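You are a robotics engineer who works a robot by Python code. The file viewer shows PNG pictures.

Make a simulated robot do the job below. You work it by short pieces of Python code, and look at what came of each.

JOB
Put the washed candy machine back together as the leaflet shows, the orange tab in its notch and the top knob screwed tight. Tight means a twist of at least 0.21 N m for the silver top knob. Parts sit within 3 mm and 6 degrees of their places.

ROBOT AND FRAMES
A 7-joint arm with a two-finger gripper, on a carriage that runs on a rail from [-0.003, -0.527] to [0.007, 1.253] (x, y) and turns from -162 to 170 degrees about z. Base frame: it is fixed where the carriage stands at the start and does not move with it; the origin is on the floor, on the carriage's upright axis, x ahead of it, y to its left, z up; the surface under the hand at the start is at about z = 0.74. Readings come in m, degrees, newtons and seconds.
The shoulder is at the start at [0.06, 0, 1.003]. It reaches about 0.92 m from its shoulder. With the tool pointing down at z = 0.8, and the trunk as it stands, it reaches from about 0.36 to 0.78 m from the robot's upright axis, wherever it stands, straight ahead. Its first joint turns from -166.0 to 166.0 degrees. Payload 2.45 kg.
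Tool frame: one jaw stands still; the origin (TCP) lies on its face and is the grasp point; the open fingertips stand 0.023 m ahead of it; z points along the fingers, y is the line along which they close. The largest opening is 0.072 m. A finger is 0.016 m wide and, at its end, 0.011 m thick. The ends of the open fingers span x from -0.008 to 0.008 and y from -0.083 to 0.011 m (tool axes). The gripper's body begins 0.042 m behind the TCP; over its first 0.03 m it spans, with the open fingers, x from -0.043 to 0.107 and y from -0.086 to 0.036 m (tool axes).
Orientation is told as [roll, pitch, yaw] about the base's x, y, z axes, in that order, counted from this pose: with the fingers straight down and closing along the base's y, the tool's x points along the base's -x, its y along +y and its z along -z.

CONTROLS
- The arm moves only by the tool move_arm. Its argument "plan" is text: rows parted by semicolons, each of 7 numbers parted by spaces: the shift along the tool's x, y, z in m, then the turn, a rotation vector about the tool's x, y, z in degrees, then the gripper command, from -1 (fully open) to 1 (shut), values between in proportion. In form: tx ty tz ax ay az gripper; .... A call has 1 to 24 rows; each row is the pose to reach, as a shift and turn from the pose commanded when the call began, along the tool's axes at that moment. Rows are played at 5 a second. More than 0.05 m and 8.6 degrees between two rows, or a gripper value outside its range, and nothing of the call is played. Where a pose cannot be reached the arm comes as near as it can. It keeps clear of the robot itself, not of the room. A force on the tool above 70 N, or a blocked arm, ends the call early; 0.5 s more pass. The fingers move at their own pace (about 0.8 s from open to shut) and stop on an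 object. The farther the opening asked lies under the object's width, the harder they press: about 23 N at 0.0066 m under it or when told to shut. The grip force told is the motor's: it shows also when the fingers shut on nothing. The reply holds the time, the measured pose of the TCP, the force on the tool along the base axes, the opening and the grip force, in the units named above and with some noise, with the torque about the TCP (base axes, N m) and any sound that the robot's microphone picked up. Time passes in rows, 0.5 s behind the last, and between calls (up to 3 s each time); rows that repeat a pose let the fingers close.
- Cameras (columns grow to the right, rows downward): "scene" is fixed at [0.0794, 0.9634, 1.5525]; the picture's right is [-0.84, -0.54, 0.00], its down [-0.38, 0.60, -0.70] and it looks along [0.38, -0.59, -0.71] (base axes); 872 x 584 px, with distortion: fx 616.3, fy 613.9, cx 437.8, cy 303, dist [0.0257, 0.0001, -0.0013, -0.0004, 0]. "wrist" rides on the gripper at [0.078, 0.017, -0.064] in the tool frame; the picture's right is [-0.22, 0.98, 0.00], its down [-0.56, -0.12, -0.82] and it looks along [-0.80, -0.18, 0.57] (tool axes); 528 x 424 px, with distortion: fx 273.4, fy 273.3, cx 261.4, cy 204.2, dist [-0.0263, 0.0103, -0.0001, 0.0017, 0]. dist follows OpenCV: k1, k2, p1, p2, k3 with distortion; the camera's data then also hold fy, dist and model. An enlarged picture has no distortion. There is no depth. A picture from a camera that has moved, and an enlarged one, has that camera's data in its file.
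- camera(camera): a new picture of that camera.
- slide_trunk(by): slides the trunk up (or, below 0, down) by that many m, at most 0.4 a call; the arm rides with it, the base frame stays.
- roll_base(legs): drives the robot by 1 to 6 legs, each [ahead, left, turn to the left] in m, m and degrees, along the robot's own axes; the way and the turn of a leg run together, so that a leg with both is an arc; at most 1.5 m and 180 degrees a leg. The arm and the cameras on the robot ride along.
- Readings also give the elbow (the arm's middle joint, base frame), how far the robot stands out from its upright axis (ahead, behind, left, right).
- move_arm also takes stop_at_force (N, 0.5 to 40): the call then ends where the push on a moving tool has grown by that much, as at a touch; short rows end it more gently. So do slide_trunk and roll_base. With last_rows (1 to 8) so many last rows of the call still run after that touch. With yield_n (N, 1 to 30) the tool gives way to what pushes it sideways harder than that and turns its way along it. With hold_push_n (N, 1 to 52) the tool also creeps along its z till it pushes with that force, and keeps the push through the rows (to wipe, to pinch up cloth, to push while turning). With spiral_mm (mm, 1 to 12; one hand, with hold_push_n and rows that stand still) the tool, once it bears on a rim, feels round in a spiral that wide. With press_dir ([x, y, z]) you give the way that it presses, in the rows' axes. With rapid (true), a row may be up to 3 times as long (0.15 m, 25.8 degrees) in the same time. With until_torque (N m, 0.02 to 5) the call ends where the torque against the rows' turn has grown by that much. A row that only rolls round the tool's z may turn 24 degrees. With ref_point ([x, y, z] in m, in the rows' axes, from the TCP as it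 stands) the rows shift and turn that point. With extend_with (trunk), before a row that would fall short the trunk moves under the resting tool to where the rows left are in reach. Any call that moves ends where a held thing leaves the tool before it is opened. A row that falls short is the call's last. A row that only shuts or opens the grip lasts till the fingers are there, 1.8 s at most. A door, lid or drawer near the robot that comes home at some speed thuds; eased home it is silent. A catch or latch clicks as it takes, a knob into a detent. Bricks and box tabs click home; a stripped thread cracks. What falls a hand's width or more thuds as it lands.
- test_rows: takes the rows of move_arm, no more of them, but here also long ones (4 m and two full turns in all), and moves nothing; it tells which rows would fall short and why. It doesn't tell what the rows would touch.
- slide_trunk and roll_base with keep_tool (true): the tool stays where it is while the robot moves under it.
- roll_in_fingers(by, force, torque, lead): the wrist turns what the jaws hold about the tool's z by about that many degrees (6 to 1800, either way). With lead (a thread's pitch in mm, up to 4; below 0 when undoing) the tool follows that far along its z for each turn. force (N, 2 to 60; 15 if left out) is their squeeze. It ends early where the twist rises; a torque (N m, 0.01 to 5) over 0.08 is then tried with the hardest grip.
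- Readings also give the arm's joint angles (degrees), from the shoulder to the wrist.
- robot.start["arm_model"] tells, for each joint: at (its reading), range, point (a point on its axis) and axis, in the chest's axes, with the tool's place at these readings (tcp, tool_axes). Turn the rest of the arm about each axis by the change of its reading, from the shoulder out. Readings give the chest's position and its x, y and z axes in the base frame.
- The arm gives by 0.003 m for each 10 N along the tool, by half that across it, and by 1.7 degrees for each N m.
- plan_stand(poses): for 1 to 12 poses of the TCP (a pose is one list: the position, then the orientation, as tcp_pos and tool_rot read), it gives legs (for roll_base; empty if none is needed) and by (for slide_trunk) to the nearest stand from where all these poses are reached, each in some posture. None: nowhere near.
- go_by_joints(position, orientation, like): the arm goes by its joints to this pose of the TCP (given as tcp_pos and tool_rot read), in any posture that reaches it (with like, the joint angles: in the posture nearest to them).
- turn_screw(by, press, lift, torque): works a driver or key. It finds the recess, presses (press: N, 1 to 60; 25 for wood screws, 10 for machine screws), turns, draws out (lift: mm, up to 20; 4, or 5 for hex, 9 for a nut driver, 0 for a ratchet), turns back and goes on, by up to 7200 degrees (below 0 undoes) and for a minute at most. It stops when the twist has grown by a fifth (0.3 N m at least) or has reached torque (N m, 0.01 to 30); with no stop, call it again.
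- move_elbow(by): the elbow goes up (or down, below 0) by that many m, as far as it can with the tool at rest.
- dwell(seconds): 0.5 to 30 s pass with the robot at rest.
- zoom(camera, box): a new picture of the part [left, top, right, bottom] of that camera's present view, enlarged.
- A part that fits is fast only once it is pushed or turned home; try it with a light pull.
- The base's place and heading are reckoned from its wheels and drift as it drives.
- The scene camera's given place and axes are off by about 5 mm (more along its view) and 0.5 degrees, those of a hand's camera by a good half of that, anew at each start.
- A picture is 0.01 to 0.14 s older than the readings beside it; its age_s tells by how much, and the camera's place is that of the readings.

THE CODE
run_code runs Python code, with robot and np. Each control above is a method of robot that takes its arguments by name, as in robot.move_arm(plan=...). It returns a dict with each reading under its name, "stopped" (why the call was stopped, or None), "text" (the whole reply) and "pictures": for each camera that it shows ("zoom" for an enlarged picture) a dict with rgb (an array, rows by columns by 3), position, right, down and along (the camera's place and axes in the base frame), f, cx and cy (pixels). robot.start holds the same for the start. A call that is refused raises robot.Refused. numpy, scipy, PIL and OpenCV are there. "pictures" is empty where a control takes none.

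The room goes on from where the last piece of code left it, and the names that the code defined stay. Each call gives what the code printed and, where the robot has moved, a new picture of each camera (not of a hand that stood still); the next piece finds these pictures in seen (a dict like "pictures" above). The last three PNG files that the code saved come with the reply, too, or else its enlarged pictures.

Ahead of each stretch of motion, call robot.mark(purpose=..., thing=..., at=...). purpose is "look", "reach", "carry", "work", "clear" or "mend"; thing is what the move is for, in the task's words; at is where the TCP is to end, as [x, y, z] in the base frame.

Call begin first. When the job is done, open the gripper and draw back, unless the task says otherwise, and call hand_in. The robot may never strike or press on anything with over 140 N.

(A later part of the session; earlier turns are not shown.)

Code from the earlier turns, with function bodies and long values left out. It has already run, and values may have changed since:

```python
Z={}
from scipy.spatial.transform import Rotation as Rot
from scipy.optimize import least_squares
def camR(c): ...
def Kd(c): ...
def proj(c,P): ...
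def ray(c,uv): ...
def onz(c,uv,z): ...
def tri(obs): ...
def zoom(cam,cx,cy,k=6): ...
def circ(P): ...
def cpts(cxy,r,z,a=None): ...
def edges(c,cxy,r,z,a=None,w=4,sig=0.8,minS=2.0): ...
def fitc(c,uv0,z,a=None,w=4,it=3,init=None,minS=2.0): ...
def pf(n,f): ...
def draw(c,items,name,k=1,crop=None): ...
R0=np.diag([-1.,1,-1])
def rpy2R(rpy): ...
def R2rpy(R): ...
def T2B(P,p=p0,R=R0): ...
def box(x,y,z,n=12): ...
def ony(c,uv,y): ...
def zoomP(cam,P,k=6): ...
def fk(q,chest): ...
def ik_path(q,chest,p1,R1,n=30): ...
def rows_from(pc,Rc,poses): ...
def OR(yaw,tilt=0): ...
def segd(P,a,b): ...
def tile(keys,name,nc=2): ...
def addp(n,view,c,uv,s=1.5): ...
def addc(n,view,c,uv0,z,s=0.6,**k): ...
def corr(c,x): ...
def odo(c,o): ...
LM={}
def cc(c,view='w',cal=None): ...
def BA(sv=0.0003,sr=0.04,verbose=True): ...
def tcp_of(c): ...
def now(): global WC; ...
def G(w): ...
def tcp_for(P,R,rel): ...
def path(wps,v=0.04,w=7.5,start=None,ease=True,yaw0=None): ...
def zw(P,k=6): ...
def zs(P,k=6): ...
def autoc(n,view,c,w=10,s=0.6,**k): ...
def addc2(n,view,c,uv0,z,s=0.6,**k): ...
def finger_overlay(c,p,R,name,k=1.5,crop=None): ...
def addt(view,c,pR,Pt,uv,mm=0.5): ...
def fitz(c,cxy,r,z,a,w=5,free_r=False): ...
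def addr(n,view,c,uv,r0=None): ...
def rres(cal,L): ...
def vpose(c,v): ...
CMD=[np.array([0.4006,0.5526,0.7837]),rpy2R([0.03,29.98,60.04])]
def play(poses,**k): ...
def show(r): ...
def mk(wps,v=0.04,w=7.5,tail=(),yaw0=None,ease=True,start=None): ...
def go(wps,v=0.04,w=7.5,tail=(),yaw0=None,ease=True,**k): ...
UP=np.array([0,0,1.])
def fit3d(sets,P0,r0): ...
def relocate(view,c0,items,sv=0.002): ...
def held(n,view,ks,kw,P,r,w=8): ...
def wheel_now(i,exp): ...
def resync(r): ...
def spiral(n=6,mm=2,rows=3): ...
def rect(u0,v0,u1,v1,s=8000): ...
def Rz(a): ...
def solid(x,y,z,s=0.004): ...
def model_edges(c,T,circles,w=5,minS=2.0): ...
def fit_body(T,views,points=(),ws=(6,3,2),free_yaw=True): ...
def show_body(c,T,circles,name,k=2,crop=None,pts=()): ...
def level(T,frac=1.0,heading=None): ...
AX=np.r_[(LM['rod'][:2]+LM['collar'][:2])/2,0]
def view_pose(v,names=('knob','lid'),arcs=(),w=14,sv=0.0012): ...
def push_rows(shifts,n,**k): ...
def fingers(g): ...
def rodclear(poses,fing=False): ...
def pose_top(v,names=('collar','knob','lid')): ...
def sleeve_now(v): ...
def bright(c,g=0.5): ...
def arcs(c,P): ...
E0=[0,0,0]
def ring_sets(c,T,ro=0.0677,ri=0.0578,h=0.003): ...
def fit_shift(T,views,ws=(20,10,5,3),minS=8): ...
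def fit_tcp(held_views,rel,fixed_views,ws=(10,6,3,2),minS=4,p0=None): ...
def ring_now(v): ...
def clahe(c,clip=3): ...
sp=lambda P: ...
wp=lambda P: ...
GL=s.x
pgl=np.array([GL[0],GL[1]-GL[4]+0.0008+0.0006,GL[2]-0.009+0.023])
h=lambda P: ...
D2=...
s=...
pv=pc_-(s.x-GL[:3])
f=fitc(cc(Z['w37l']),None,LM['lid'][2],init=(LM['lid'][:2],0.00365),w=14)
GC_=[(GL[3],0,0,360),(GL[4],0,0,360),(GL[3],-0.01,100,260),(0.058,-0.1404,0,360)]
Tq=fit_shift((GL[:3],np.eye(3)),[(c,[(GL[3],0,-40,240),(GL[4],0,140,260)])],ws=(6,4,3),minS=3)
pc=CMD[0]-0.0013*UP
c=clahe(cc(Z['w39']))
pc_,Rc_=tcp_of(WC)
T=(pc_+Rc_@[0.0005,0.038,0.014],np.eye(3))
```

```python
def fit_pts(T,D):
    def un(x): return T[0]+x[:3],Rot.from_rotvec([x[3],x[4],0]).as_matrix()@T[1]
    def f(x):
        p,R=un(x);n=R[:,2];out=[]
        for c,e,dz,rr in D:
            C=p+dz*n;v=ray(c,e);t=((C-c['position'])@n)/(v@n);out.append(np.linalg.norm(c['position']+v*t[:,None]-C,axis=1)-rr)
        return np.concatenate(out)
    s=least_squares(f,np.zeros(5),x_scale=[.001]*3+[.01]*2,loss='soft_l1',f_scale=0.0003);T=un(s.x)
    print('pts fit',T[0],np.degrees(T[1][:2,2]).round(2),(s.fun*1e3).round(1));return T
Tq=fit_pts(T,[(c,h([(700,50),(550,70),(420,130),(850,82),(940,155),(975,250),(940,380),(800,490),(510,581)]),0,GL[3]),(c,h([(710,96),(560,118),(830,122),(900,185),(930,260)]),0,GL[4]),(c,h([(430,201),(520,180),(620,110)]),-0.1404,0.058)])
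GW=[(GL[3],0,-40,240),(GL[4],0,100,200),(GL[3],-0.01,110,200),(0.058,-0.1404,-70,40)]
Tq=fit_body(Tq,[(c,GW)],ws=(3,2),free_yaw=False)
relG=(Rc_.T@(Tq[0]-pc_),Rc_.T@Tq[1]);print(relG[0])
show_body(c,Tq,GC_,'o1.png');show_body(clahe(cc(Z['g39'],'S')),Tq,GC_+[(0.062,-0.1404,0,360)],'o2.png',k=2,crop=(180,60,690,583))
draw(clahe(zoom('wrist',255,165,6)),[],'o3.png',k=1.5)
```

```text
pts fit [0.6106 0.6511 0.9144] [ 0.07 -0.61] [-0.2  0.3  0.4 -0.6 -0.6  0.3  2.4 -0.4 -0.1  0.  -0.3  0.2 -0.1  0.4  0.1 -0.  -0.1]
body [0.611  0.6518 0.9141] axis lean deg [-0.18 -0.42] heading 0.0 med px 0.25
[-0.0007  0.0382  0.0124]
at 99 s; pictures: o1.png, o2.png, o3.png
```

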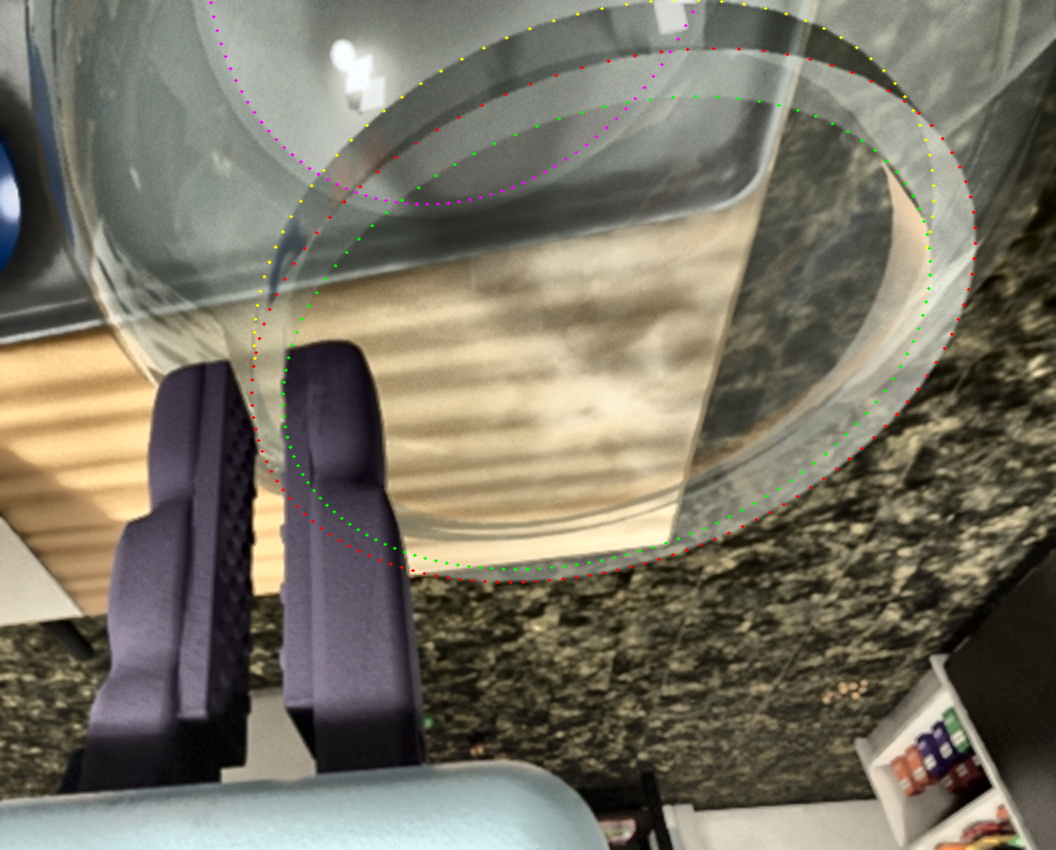

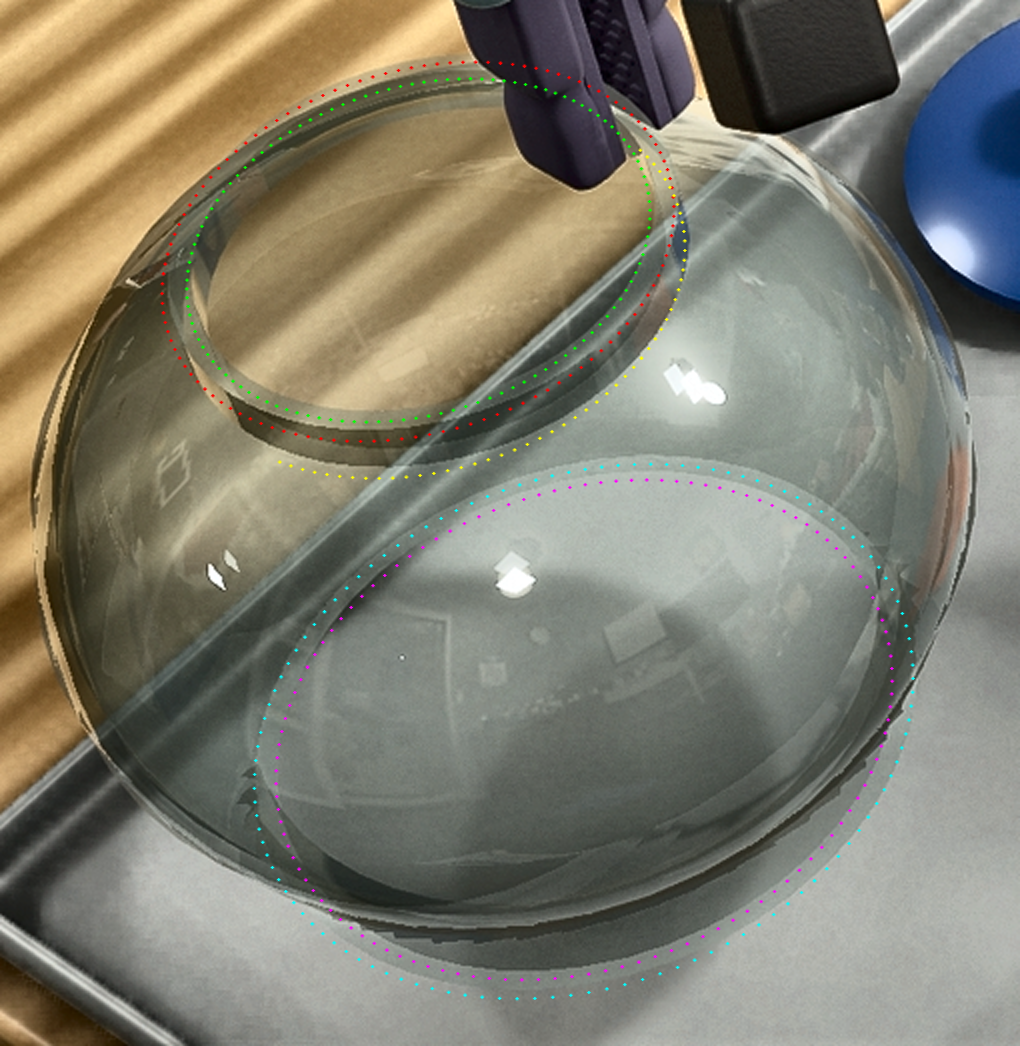

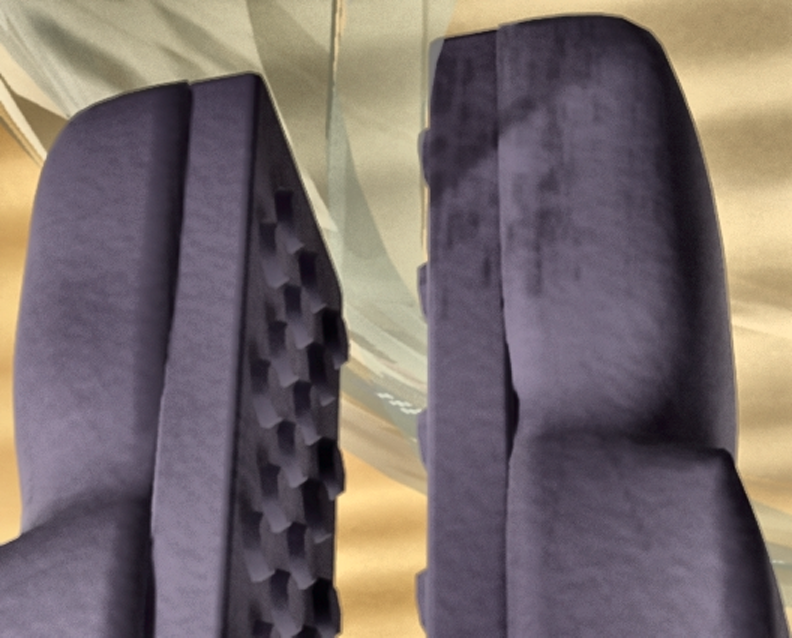

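```python
pt=np.array([AX[0]-0.0007,AX[1]-0.0382,1.182])
poses=mk([(np.array([0.59,0.55,1.03]),E0,1),(np.array([0.53,0.31,1.18]),E0,1),(np.array([0.504,0.17,1.202]),E0,1),(pt,E0,1)],v=0.028)
print(len(poses),np.array([x[0] for x in poses])[-9:])
r=play(poses)
Z['w40']=zoom('wrist',340,145,1.5);c=clahe(cc(Z['w40']));pc_,Rc_=tcp_of(WC)
Tq=fit_body((pc_+Rc_@relG[0],Rc_@relG[1]),[(c,GW)],ws=(6,3,2),free_yaw=False);print(Rc_.T@(Tq[0]-pc_))
Z['g40']=zs(Tq[0]-0.08*UP,4)
show_body(c,Tq,GC_,'o1.png');show_body(clahe(cc(Z['g40'],'S')),Tq,GC_+[(0.062,-0.1404,0,360)],'o2.png',k=1.7,crop=(180,0,690,583))
```

```text
24 [[0.5305 0.3125 1.1794]
 [0.5251 0.2866 1.1854]
 [0.5196 0.2606 1.1909]
 [0.5143 0.2344 1.1956]
 [0.5095 0.208  1.1994]
 [0.5053 0.1813 1.2017]
 [0.5024 0.1547 1.199 ]
 [0.5008 0.1347 1.1876]
 [0.5004 0.1271 1.182 ]]
time: 104.2 | wrist_force: [-0.8, 0.4, -2.4] | wrist_torque: [-0.08, -0.05, 0.01] | width: 0.0069 | gripper_force: 23.5 | joint angles: [14.2, 20.1, -18.8, 79.4, -23.3, 97.9, -63.5] | stopped: None
  cmd [0.5004 0.1271 1.182 ] rot [ 0.05 -0.15 -0.01] cam-cmd [-0.6  0.1 -1.6] tcp-cmd [ 0.2  0.3 -1.6] fk-cmd [ 0.3  0.1 -2.6] rows 24
body [0.5005 0.1653 1.168 ] axis lean deg [-0.29 -0.37] heading 0.03 med px 0.45
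[-0.0008  0.0382  0.0124]
at 104 s; pictures: scene, wrist, o1.png, o2.png
```

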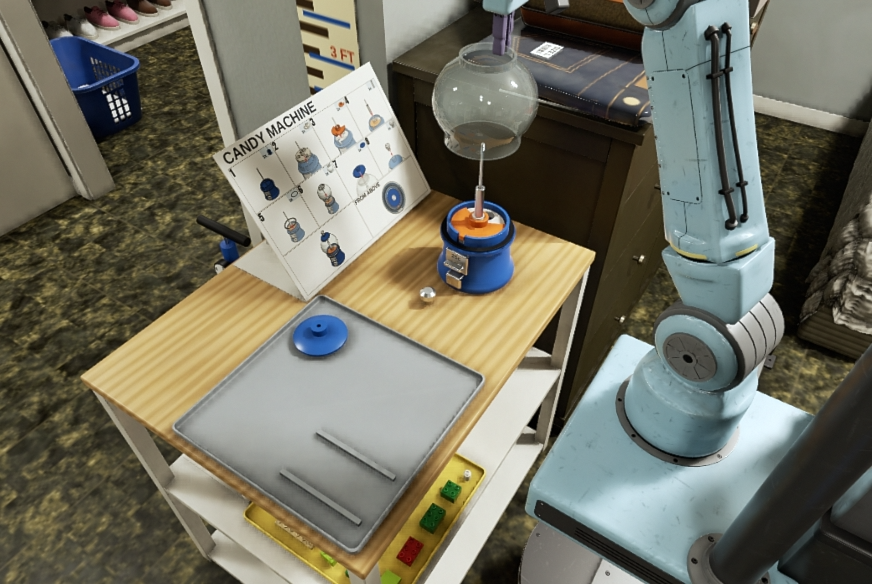

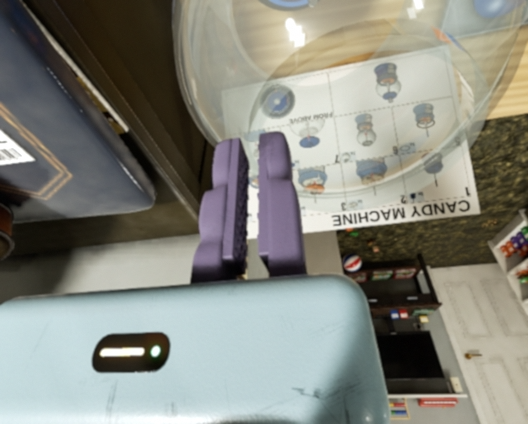

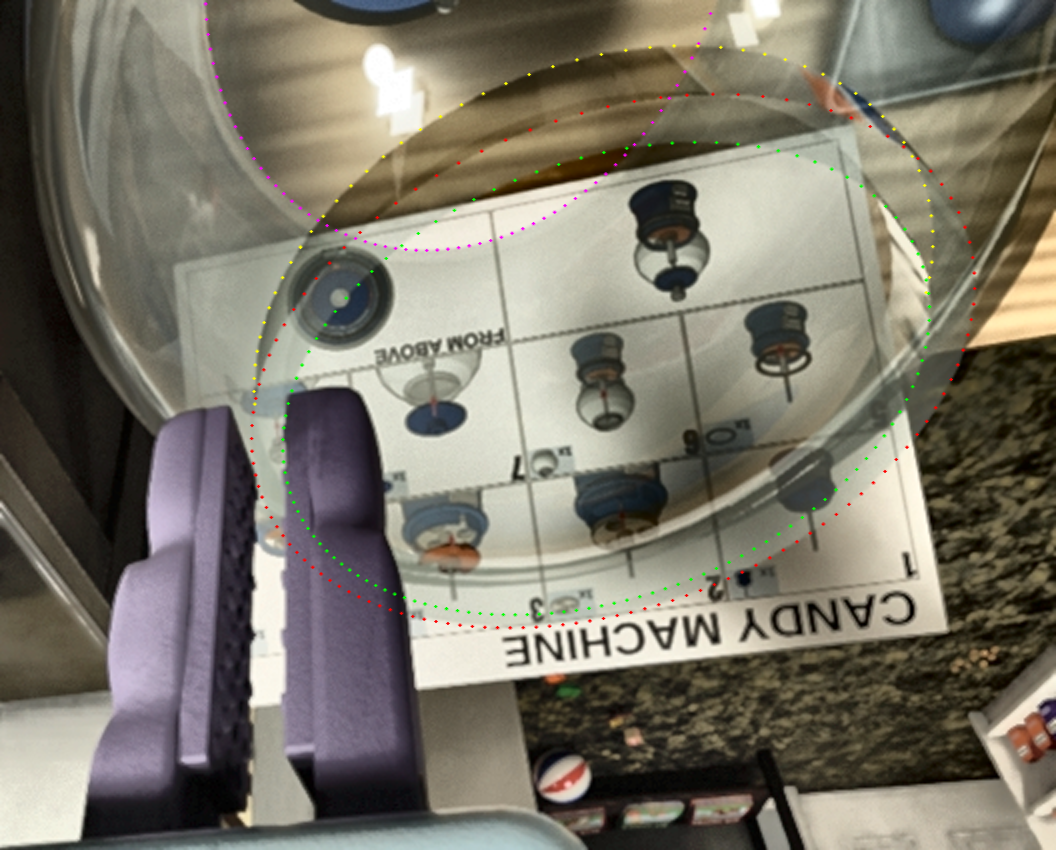

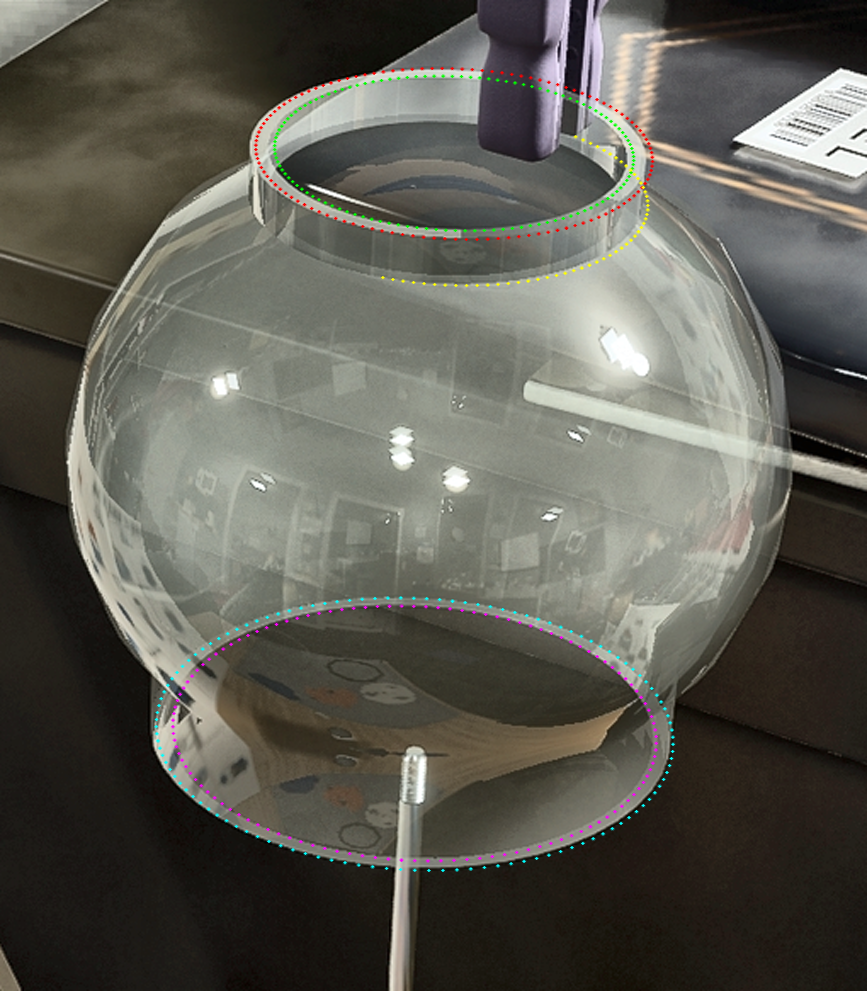

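```python
Q=level(Tq,1.0);CMD[:]=[pc_+[0.0008,0.0002,0],Rc_]
Rg=Q@Rc_;eg=R2rpy(Rg);HG=0.1404
pf_=AX+(0.8636+HG)*UP-Rg@relG[0];print(eg,pf_)
r=go([(pf_+0.009*UP,eg,1)],v=0.025)
def globe_now(v):
    Z[v]=zoom('wrist',335,88,2.4);Z[v+'g']=zs(LM['collar']+0.01*UP,6);Z[v+'t']=zs(LM['rod']-0.02*UP,6);Z[v+'r']=zw(LM['rod'],6)
    pc_,Rc_=tcp_of(WC);T=(pc_+Rc_@relG[0],Rc_@relG[1])
    return pc_,Rc_,T
pc_,Rc_,T=globe_now('w41')
FT=[(0.058,-HG,0,360),(0.062,-HG,0,360)]
c=clahe(cc(Z['w41']));draw(c,[T2B(cpts((0,0),0.058,-HG),*T),cpts(AX,0.0567,0.8636)],'o1.png',k=2.5)
draw(clahe(cc(Z['w41g'],'S')),[],'o2.png',k=2.5,crop=(190,130,680,520));tile(['w41r'],'t1.png',1)
```

```text
[-0.3178  0.1387 -0.0093] [0.5004 0.1271 1.0166]
time: 106.2 | wrist_force: [0.2, 0.2, -3.4] | wrist_torque: [-0.13, 0.0, -0.01] | width: 0.0069 | gripper_force: 22.1 | joint angles: [14.4, 26.1, -17.5, 97.9, -9.9, 67.3, -53.8] | stopped: None
  cmd [0.5004 0.1271 1.0256] rot [-0.41  0.29 -0.16] cam-cmd [ 2.8 -0.9  1.2] tcp-cmd [ 2.7 -0.3  1.4] fk-cmd [ 3.2 -0.9  0.6] rows 8
at 106 s; pictures: scene, wrist, o1.png, o2.png, t1.png
```

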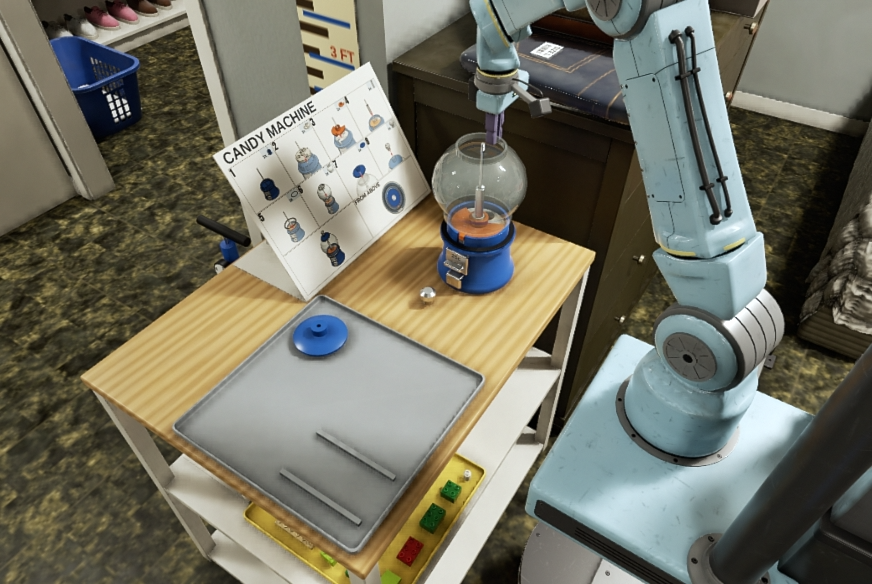

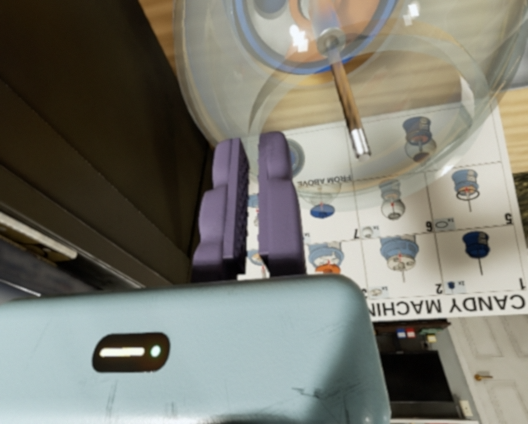

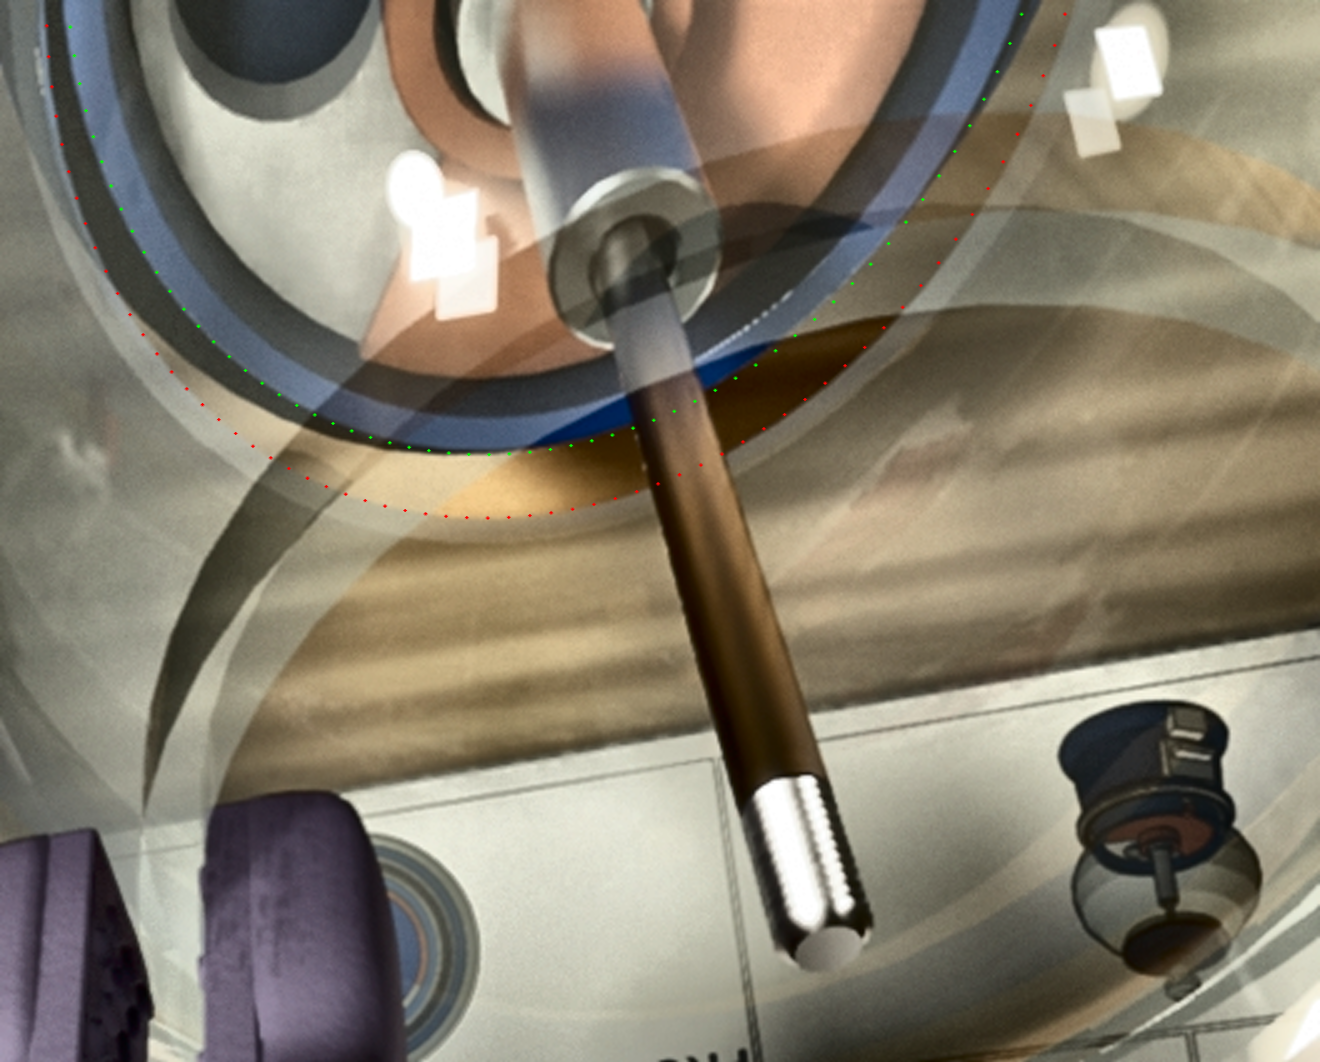

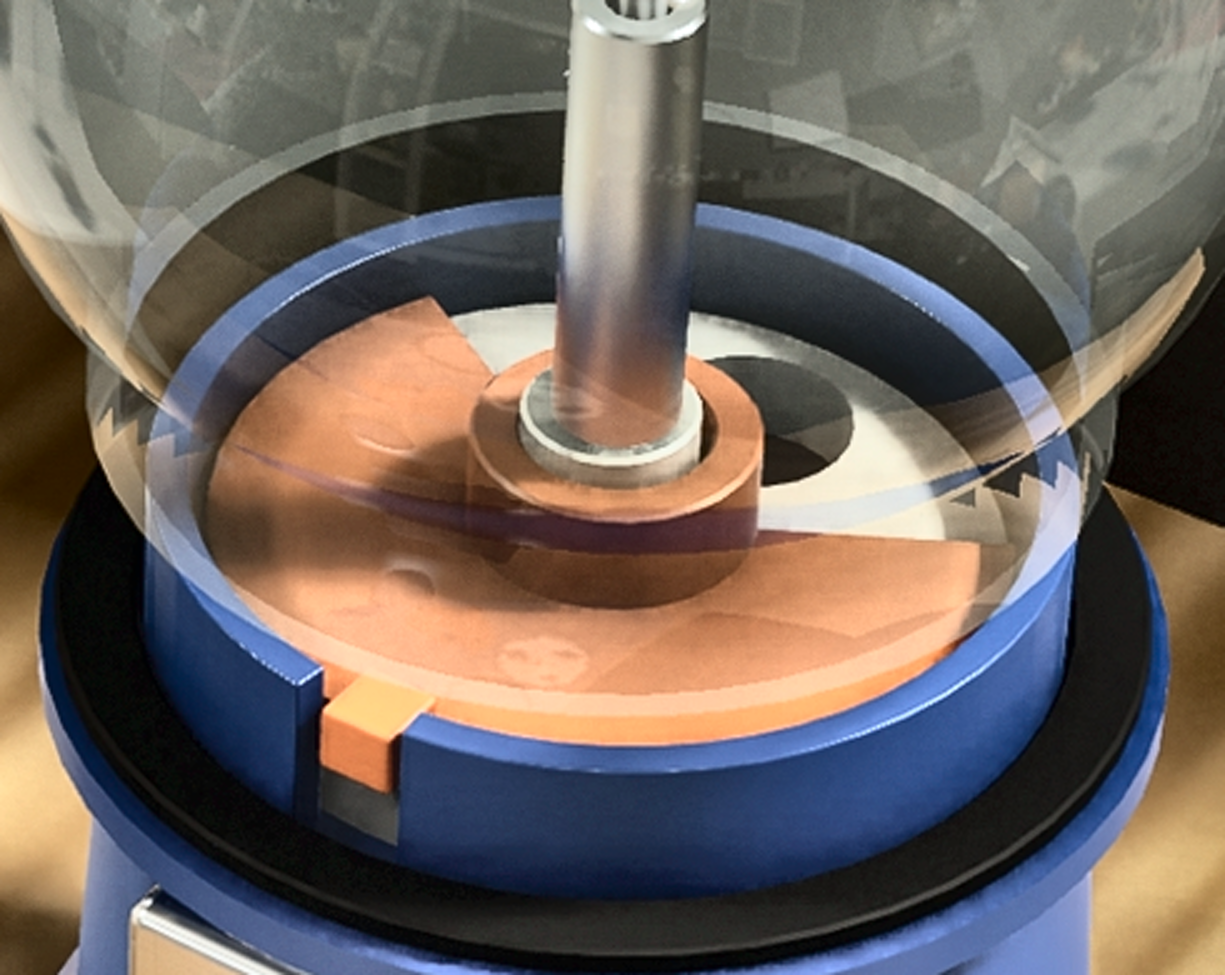

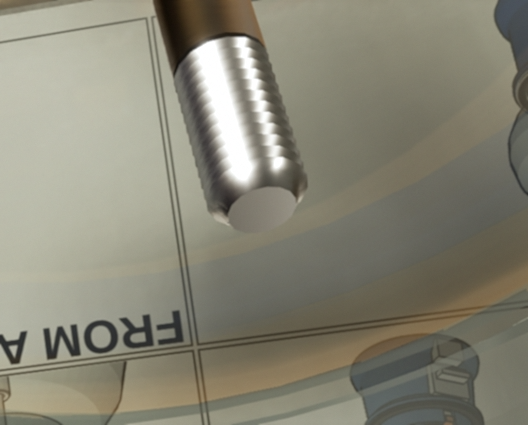

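```python
def globe_fit(v):
    cg=clahe(cc(Z[v+'g'],'S'));ct=clahe(cc(Z[v+'t'],'S'));cw=clahe(cc(Z[v]))
    p,R,Tb,d=fit_tcp([(cg,[(0.058,-HG,235,285),(0.058,-HG,310,365),(0.0618,-HG,30,205)]),(ct,[(GL[3],0,-20,225)])],relG,[(cw,LM['collar'],[(0.0567,0,-100,-10),(0.05185,0,-100,-10),(0.05185,0,20,65)])],ws=(5,3,2,2),minS=3)
    ft=T2B([0,0,-HG],*Tb)[0];print('foot - collar',(ft-LM['collar'])*1e3,'rim - rod',(Tb[0]-LM['rod'])*1e3)
    show_body(cg,Tb,FT,'o2.png',k=2.5,crop=(190,130,680,520));draw(cw,[T2B(cpts((0,0),0.058,-HG),Tb[0]+d,Tb[1]),cpts(LM['collar']+d,0.0567,0.8636+d[2]),LM['rod']+d],'o1.png',k=2)
    return p,R,Tb,ft
pv,Rv,Tb,ft=globe_fit('w41')
```

```text
tcp [0.5034 0.1269 1.0276] med px 0.26
foot - collar [ 2.6641 -0.404  10.9823] rim - rod [ 3.1785 -0.2713 -5.8446]
at 106 s; pictures: o2.png, o1.png
```

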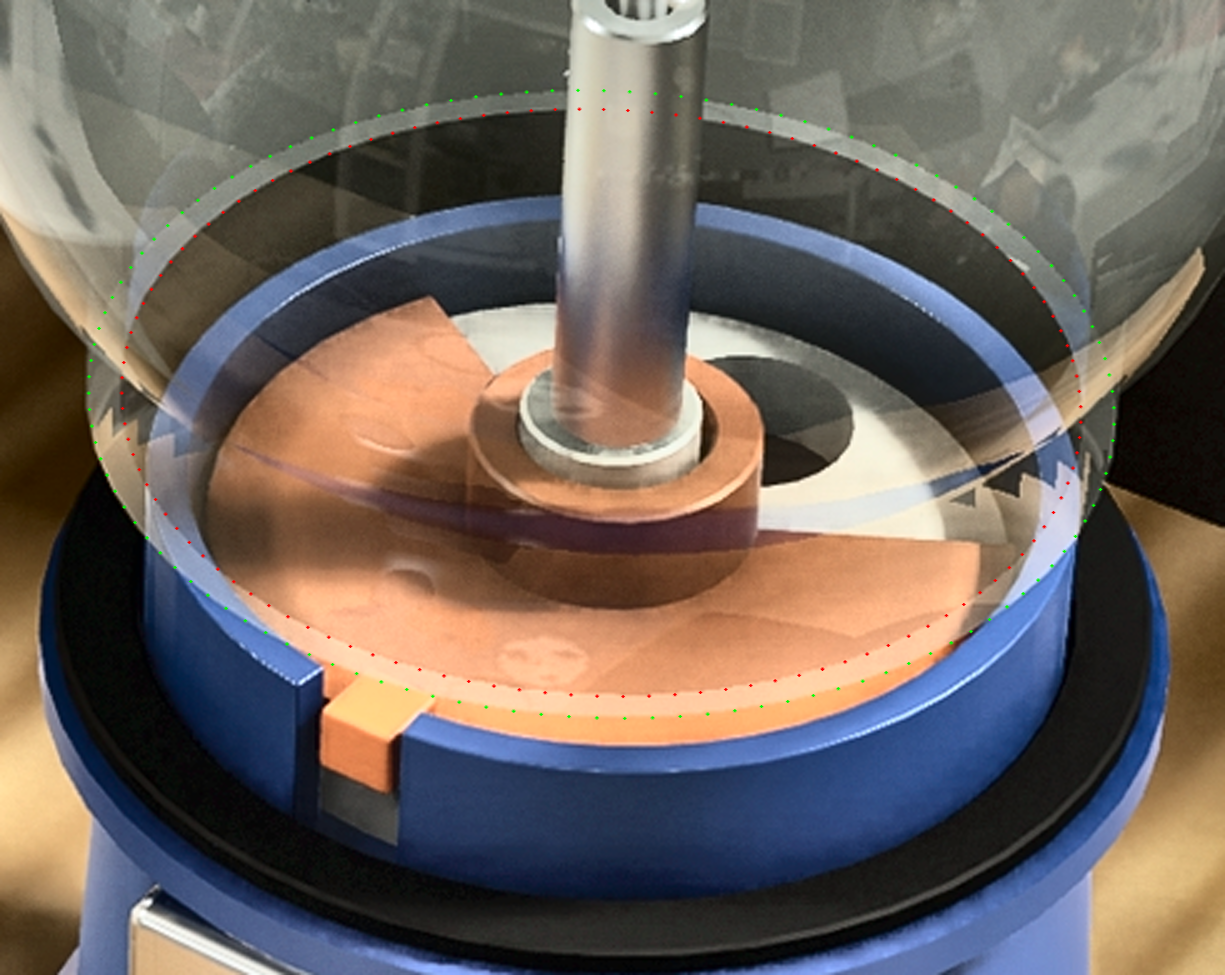

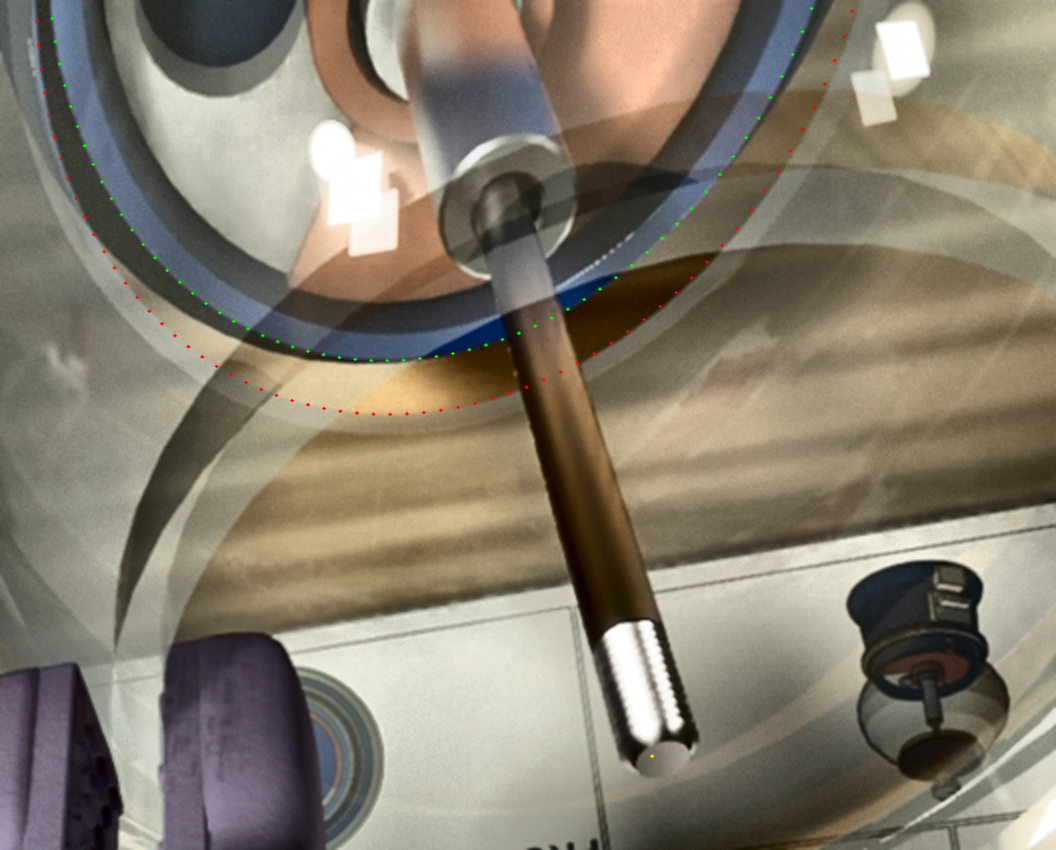

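```python
d=np.array([-0.0021,0.0006,-0.008]);pc=CMD[0].copy()
r=play([(pc+d*[0.7,0.7,0.3],Rg,1),(pc+d*[1,1,0.7],Rg,1),(pc+d,Rg,1)],stop_at_force=4)
pc_,Rc_,T=globe_now('w42');pv,Rv,Tb,ft=globe_fit('w42')
```

```text
time: 107.3 | wrist_force: [0.6, 0.7, -2.5] | wrist_torque: [-0.12, 0.01, 0.02] | width: 0.0069 | gripper_force: 22.2 | joint angles: [14.6, 26.4, -17.4, 99.1, -9.2, 65.5, -53.5] | stopped: None
  cmd [0.4983 0.1277 1.0176] rot [-0.46  0.37 -0.14] cam-cmd [ 3.1 -1.4  0.2] tcp-cmd [ 2.8 -2.9  0.9] fk-cmd [ 2.6 -2.  -0.1] rows 3
tcp [0.5006 0.1269 1.0196] med px 0.49
foot - collar [-0.2911 -0.5373  2.9295] rim - rod [  0.4156  -0.2928 -13.8983]
at 107 s; pictures: scene, wrist, o2.png, o1.png
```

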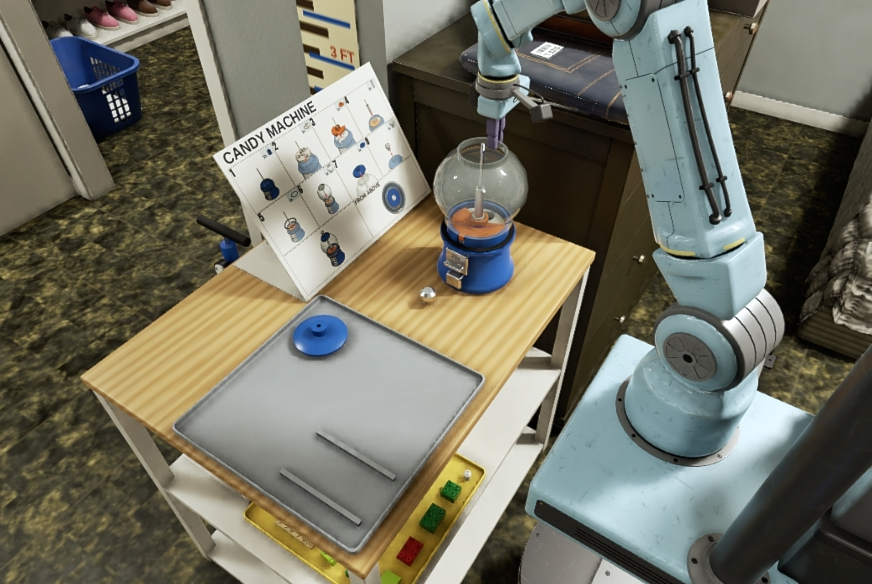

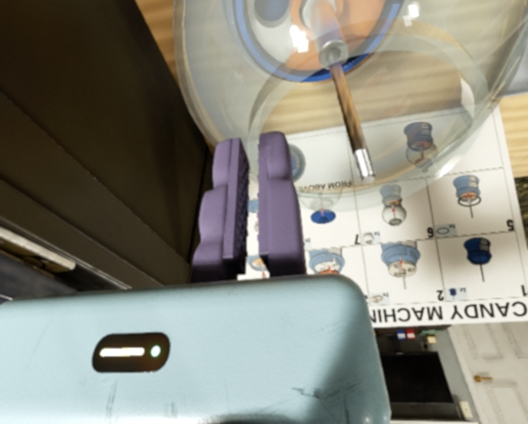

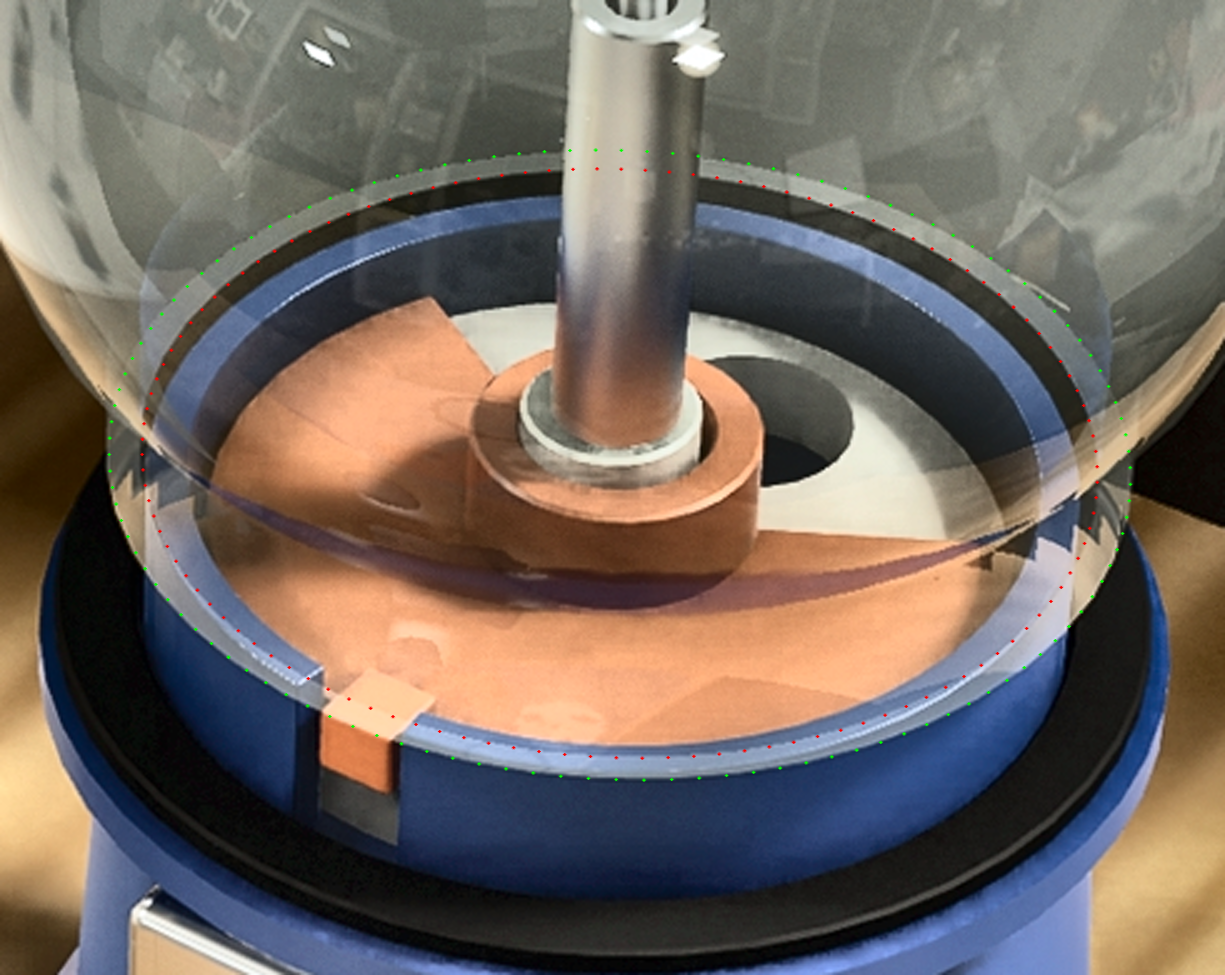

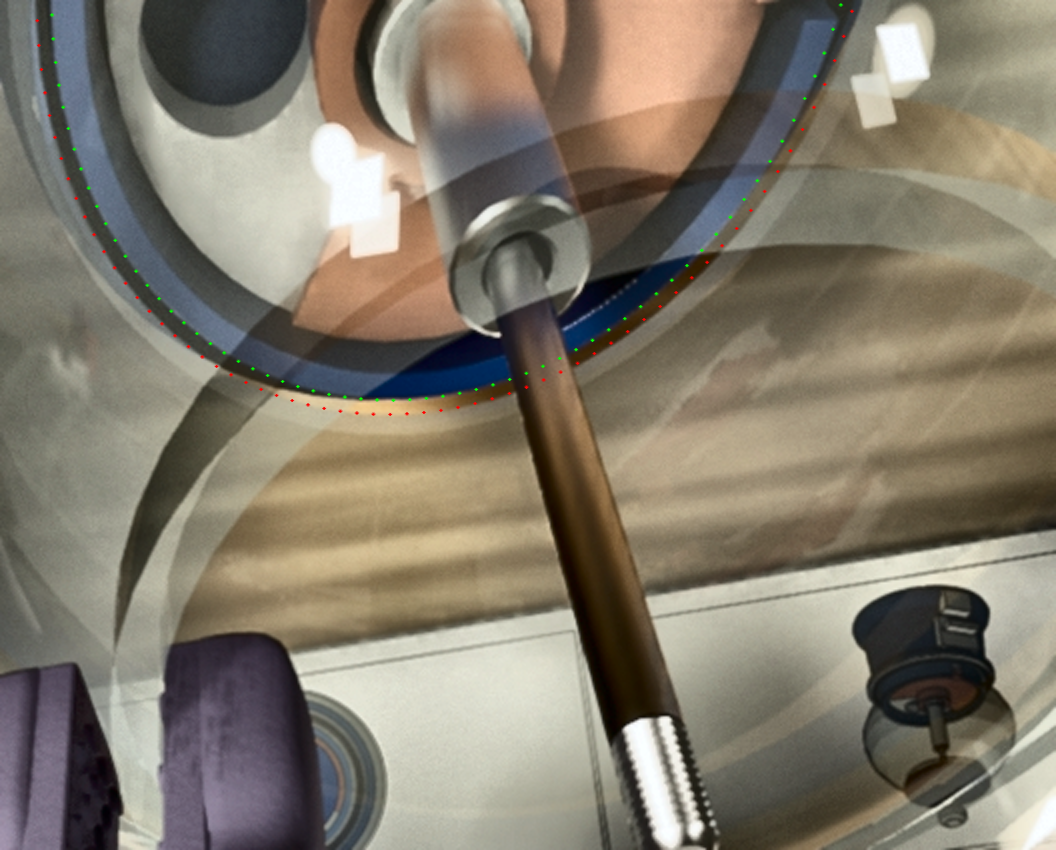

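```python
pc=CMD[0].copy()
r=play([(pc+[0.0003,0.0008,-d],Rg,1) for d in(0.001,0.003,0.005,0.009,0.014,0.018,0.021,0.023,0.025,0.027)],stop_at_force=5)
pc_,Rc_,T=globe_now('w43');pv,Rv,Tb,ft=globe_fit('w43')
```

```text
time: 109.8 | wrist_force: [0.1, -0.3, -3.1] | wrist_torque: [-0.11, -0.01, 0.03] | width: 0.0069 | gripper_force: 23.0 | joint angles: [15.0, 27.8, -16.9, 101.1, -7.3, 61.4, -52.9] | stopped: stopped in row 10: the force on the tool changed by as much as was asked; the commanded pose now lies on the row's line, as far along as the tool got
  >> ["stopped in row 10: the force on the tool changed by as much as was asked; the commanded pose now lies on the row's line, as far along as the tool got"]
  CMD resynced
  cmd [0.4997 0.1269 0.9956] rot [-0.35  0.3  -0.01] cam-cmd [0.1 0.5 0.1] tcp-cmd [-0.1 -0.5 -0.1] fk-cmd [ 0.2 -1.  -0.2] rows 10
tcp [0.5    0.1268 0.9968] med px 0.25
foot - collar [ -0.8587  -0.3464 -19.831 ] rim - rod [ -0.3173  -0.3544 -36.658 ]
at 110 s; pictures: scene, wrist, o2.png, o1.png
```

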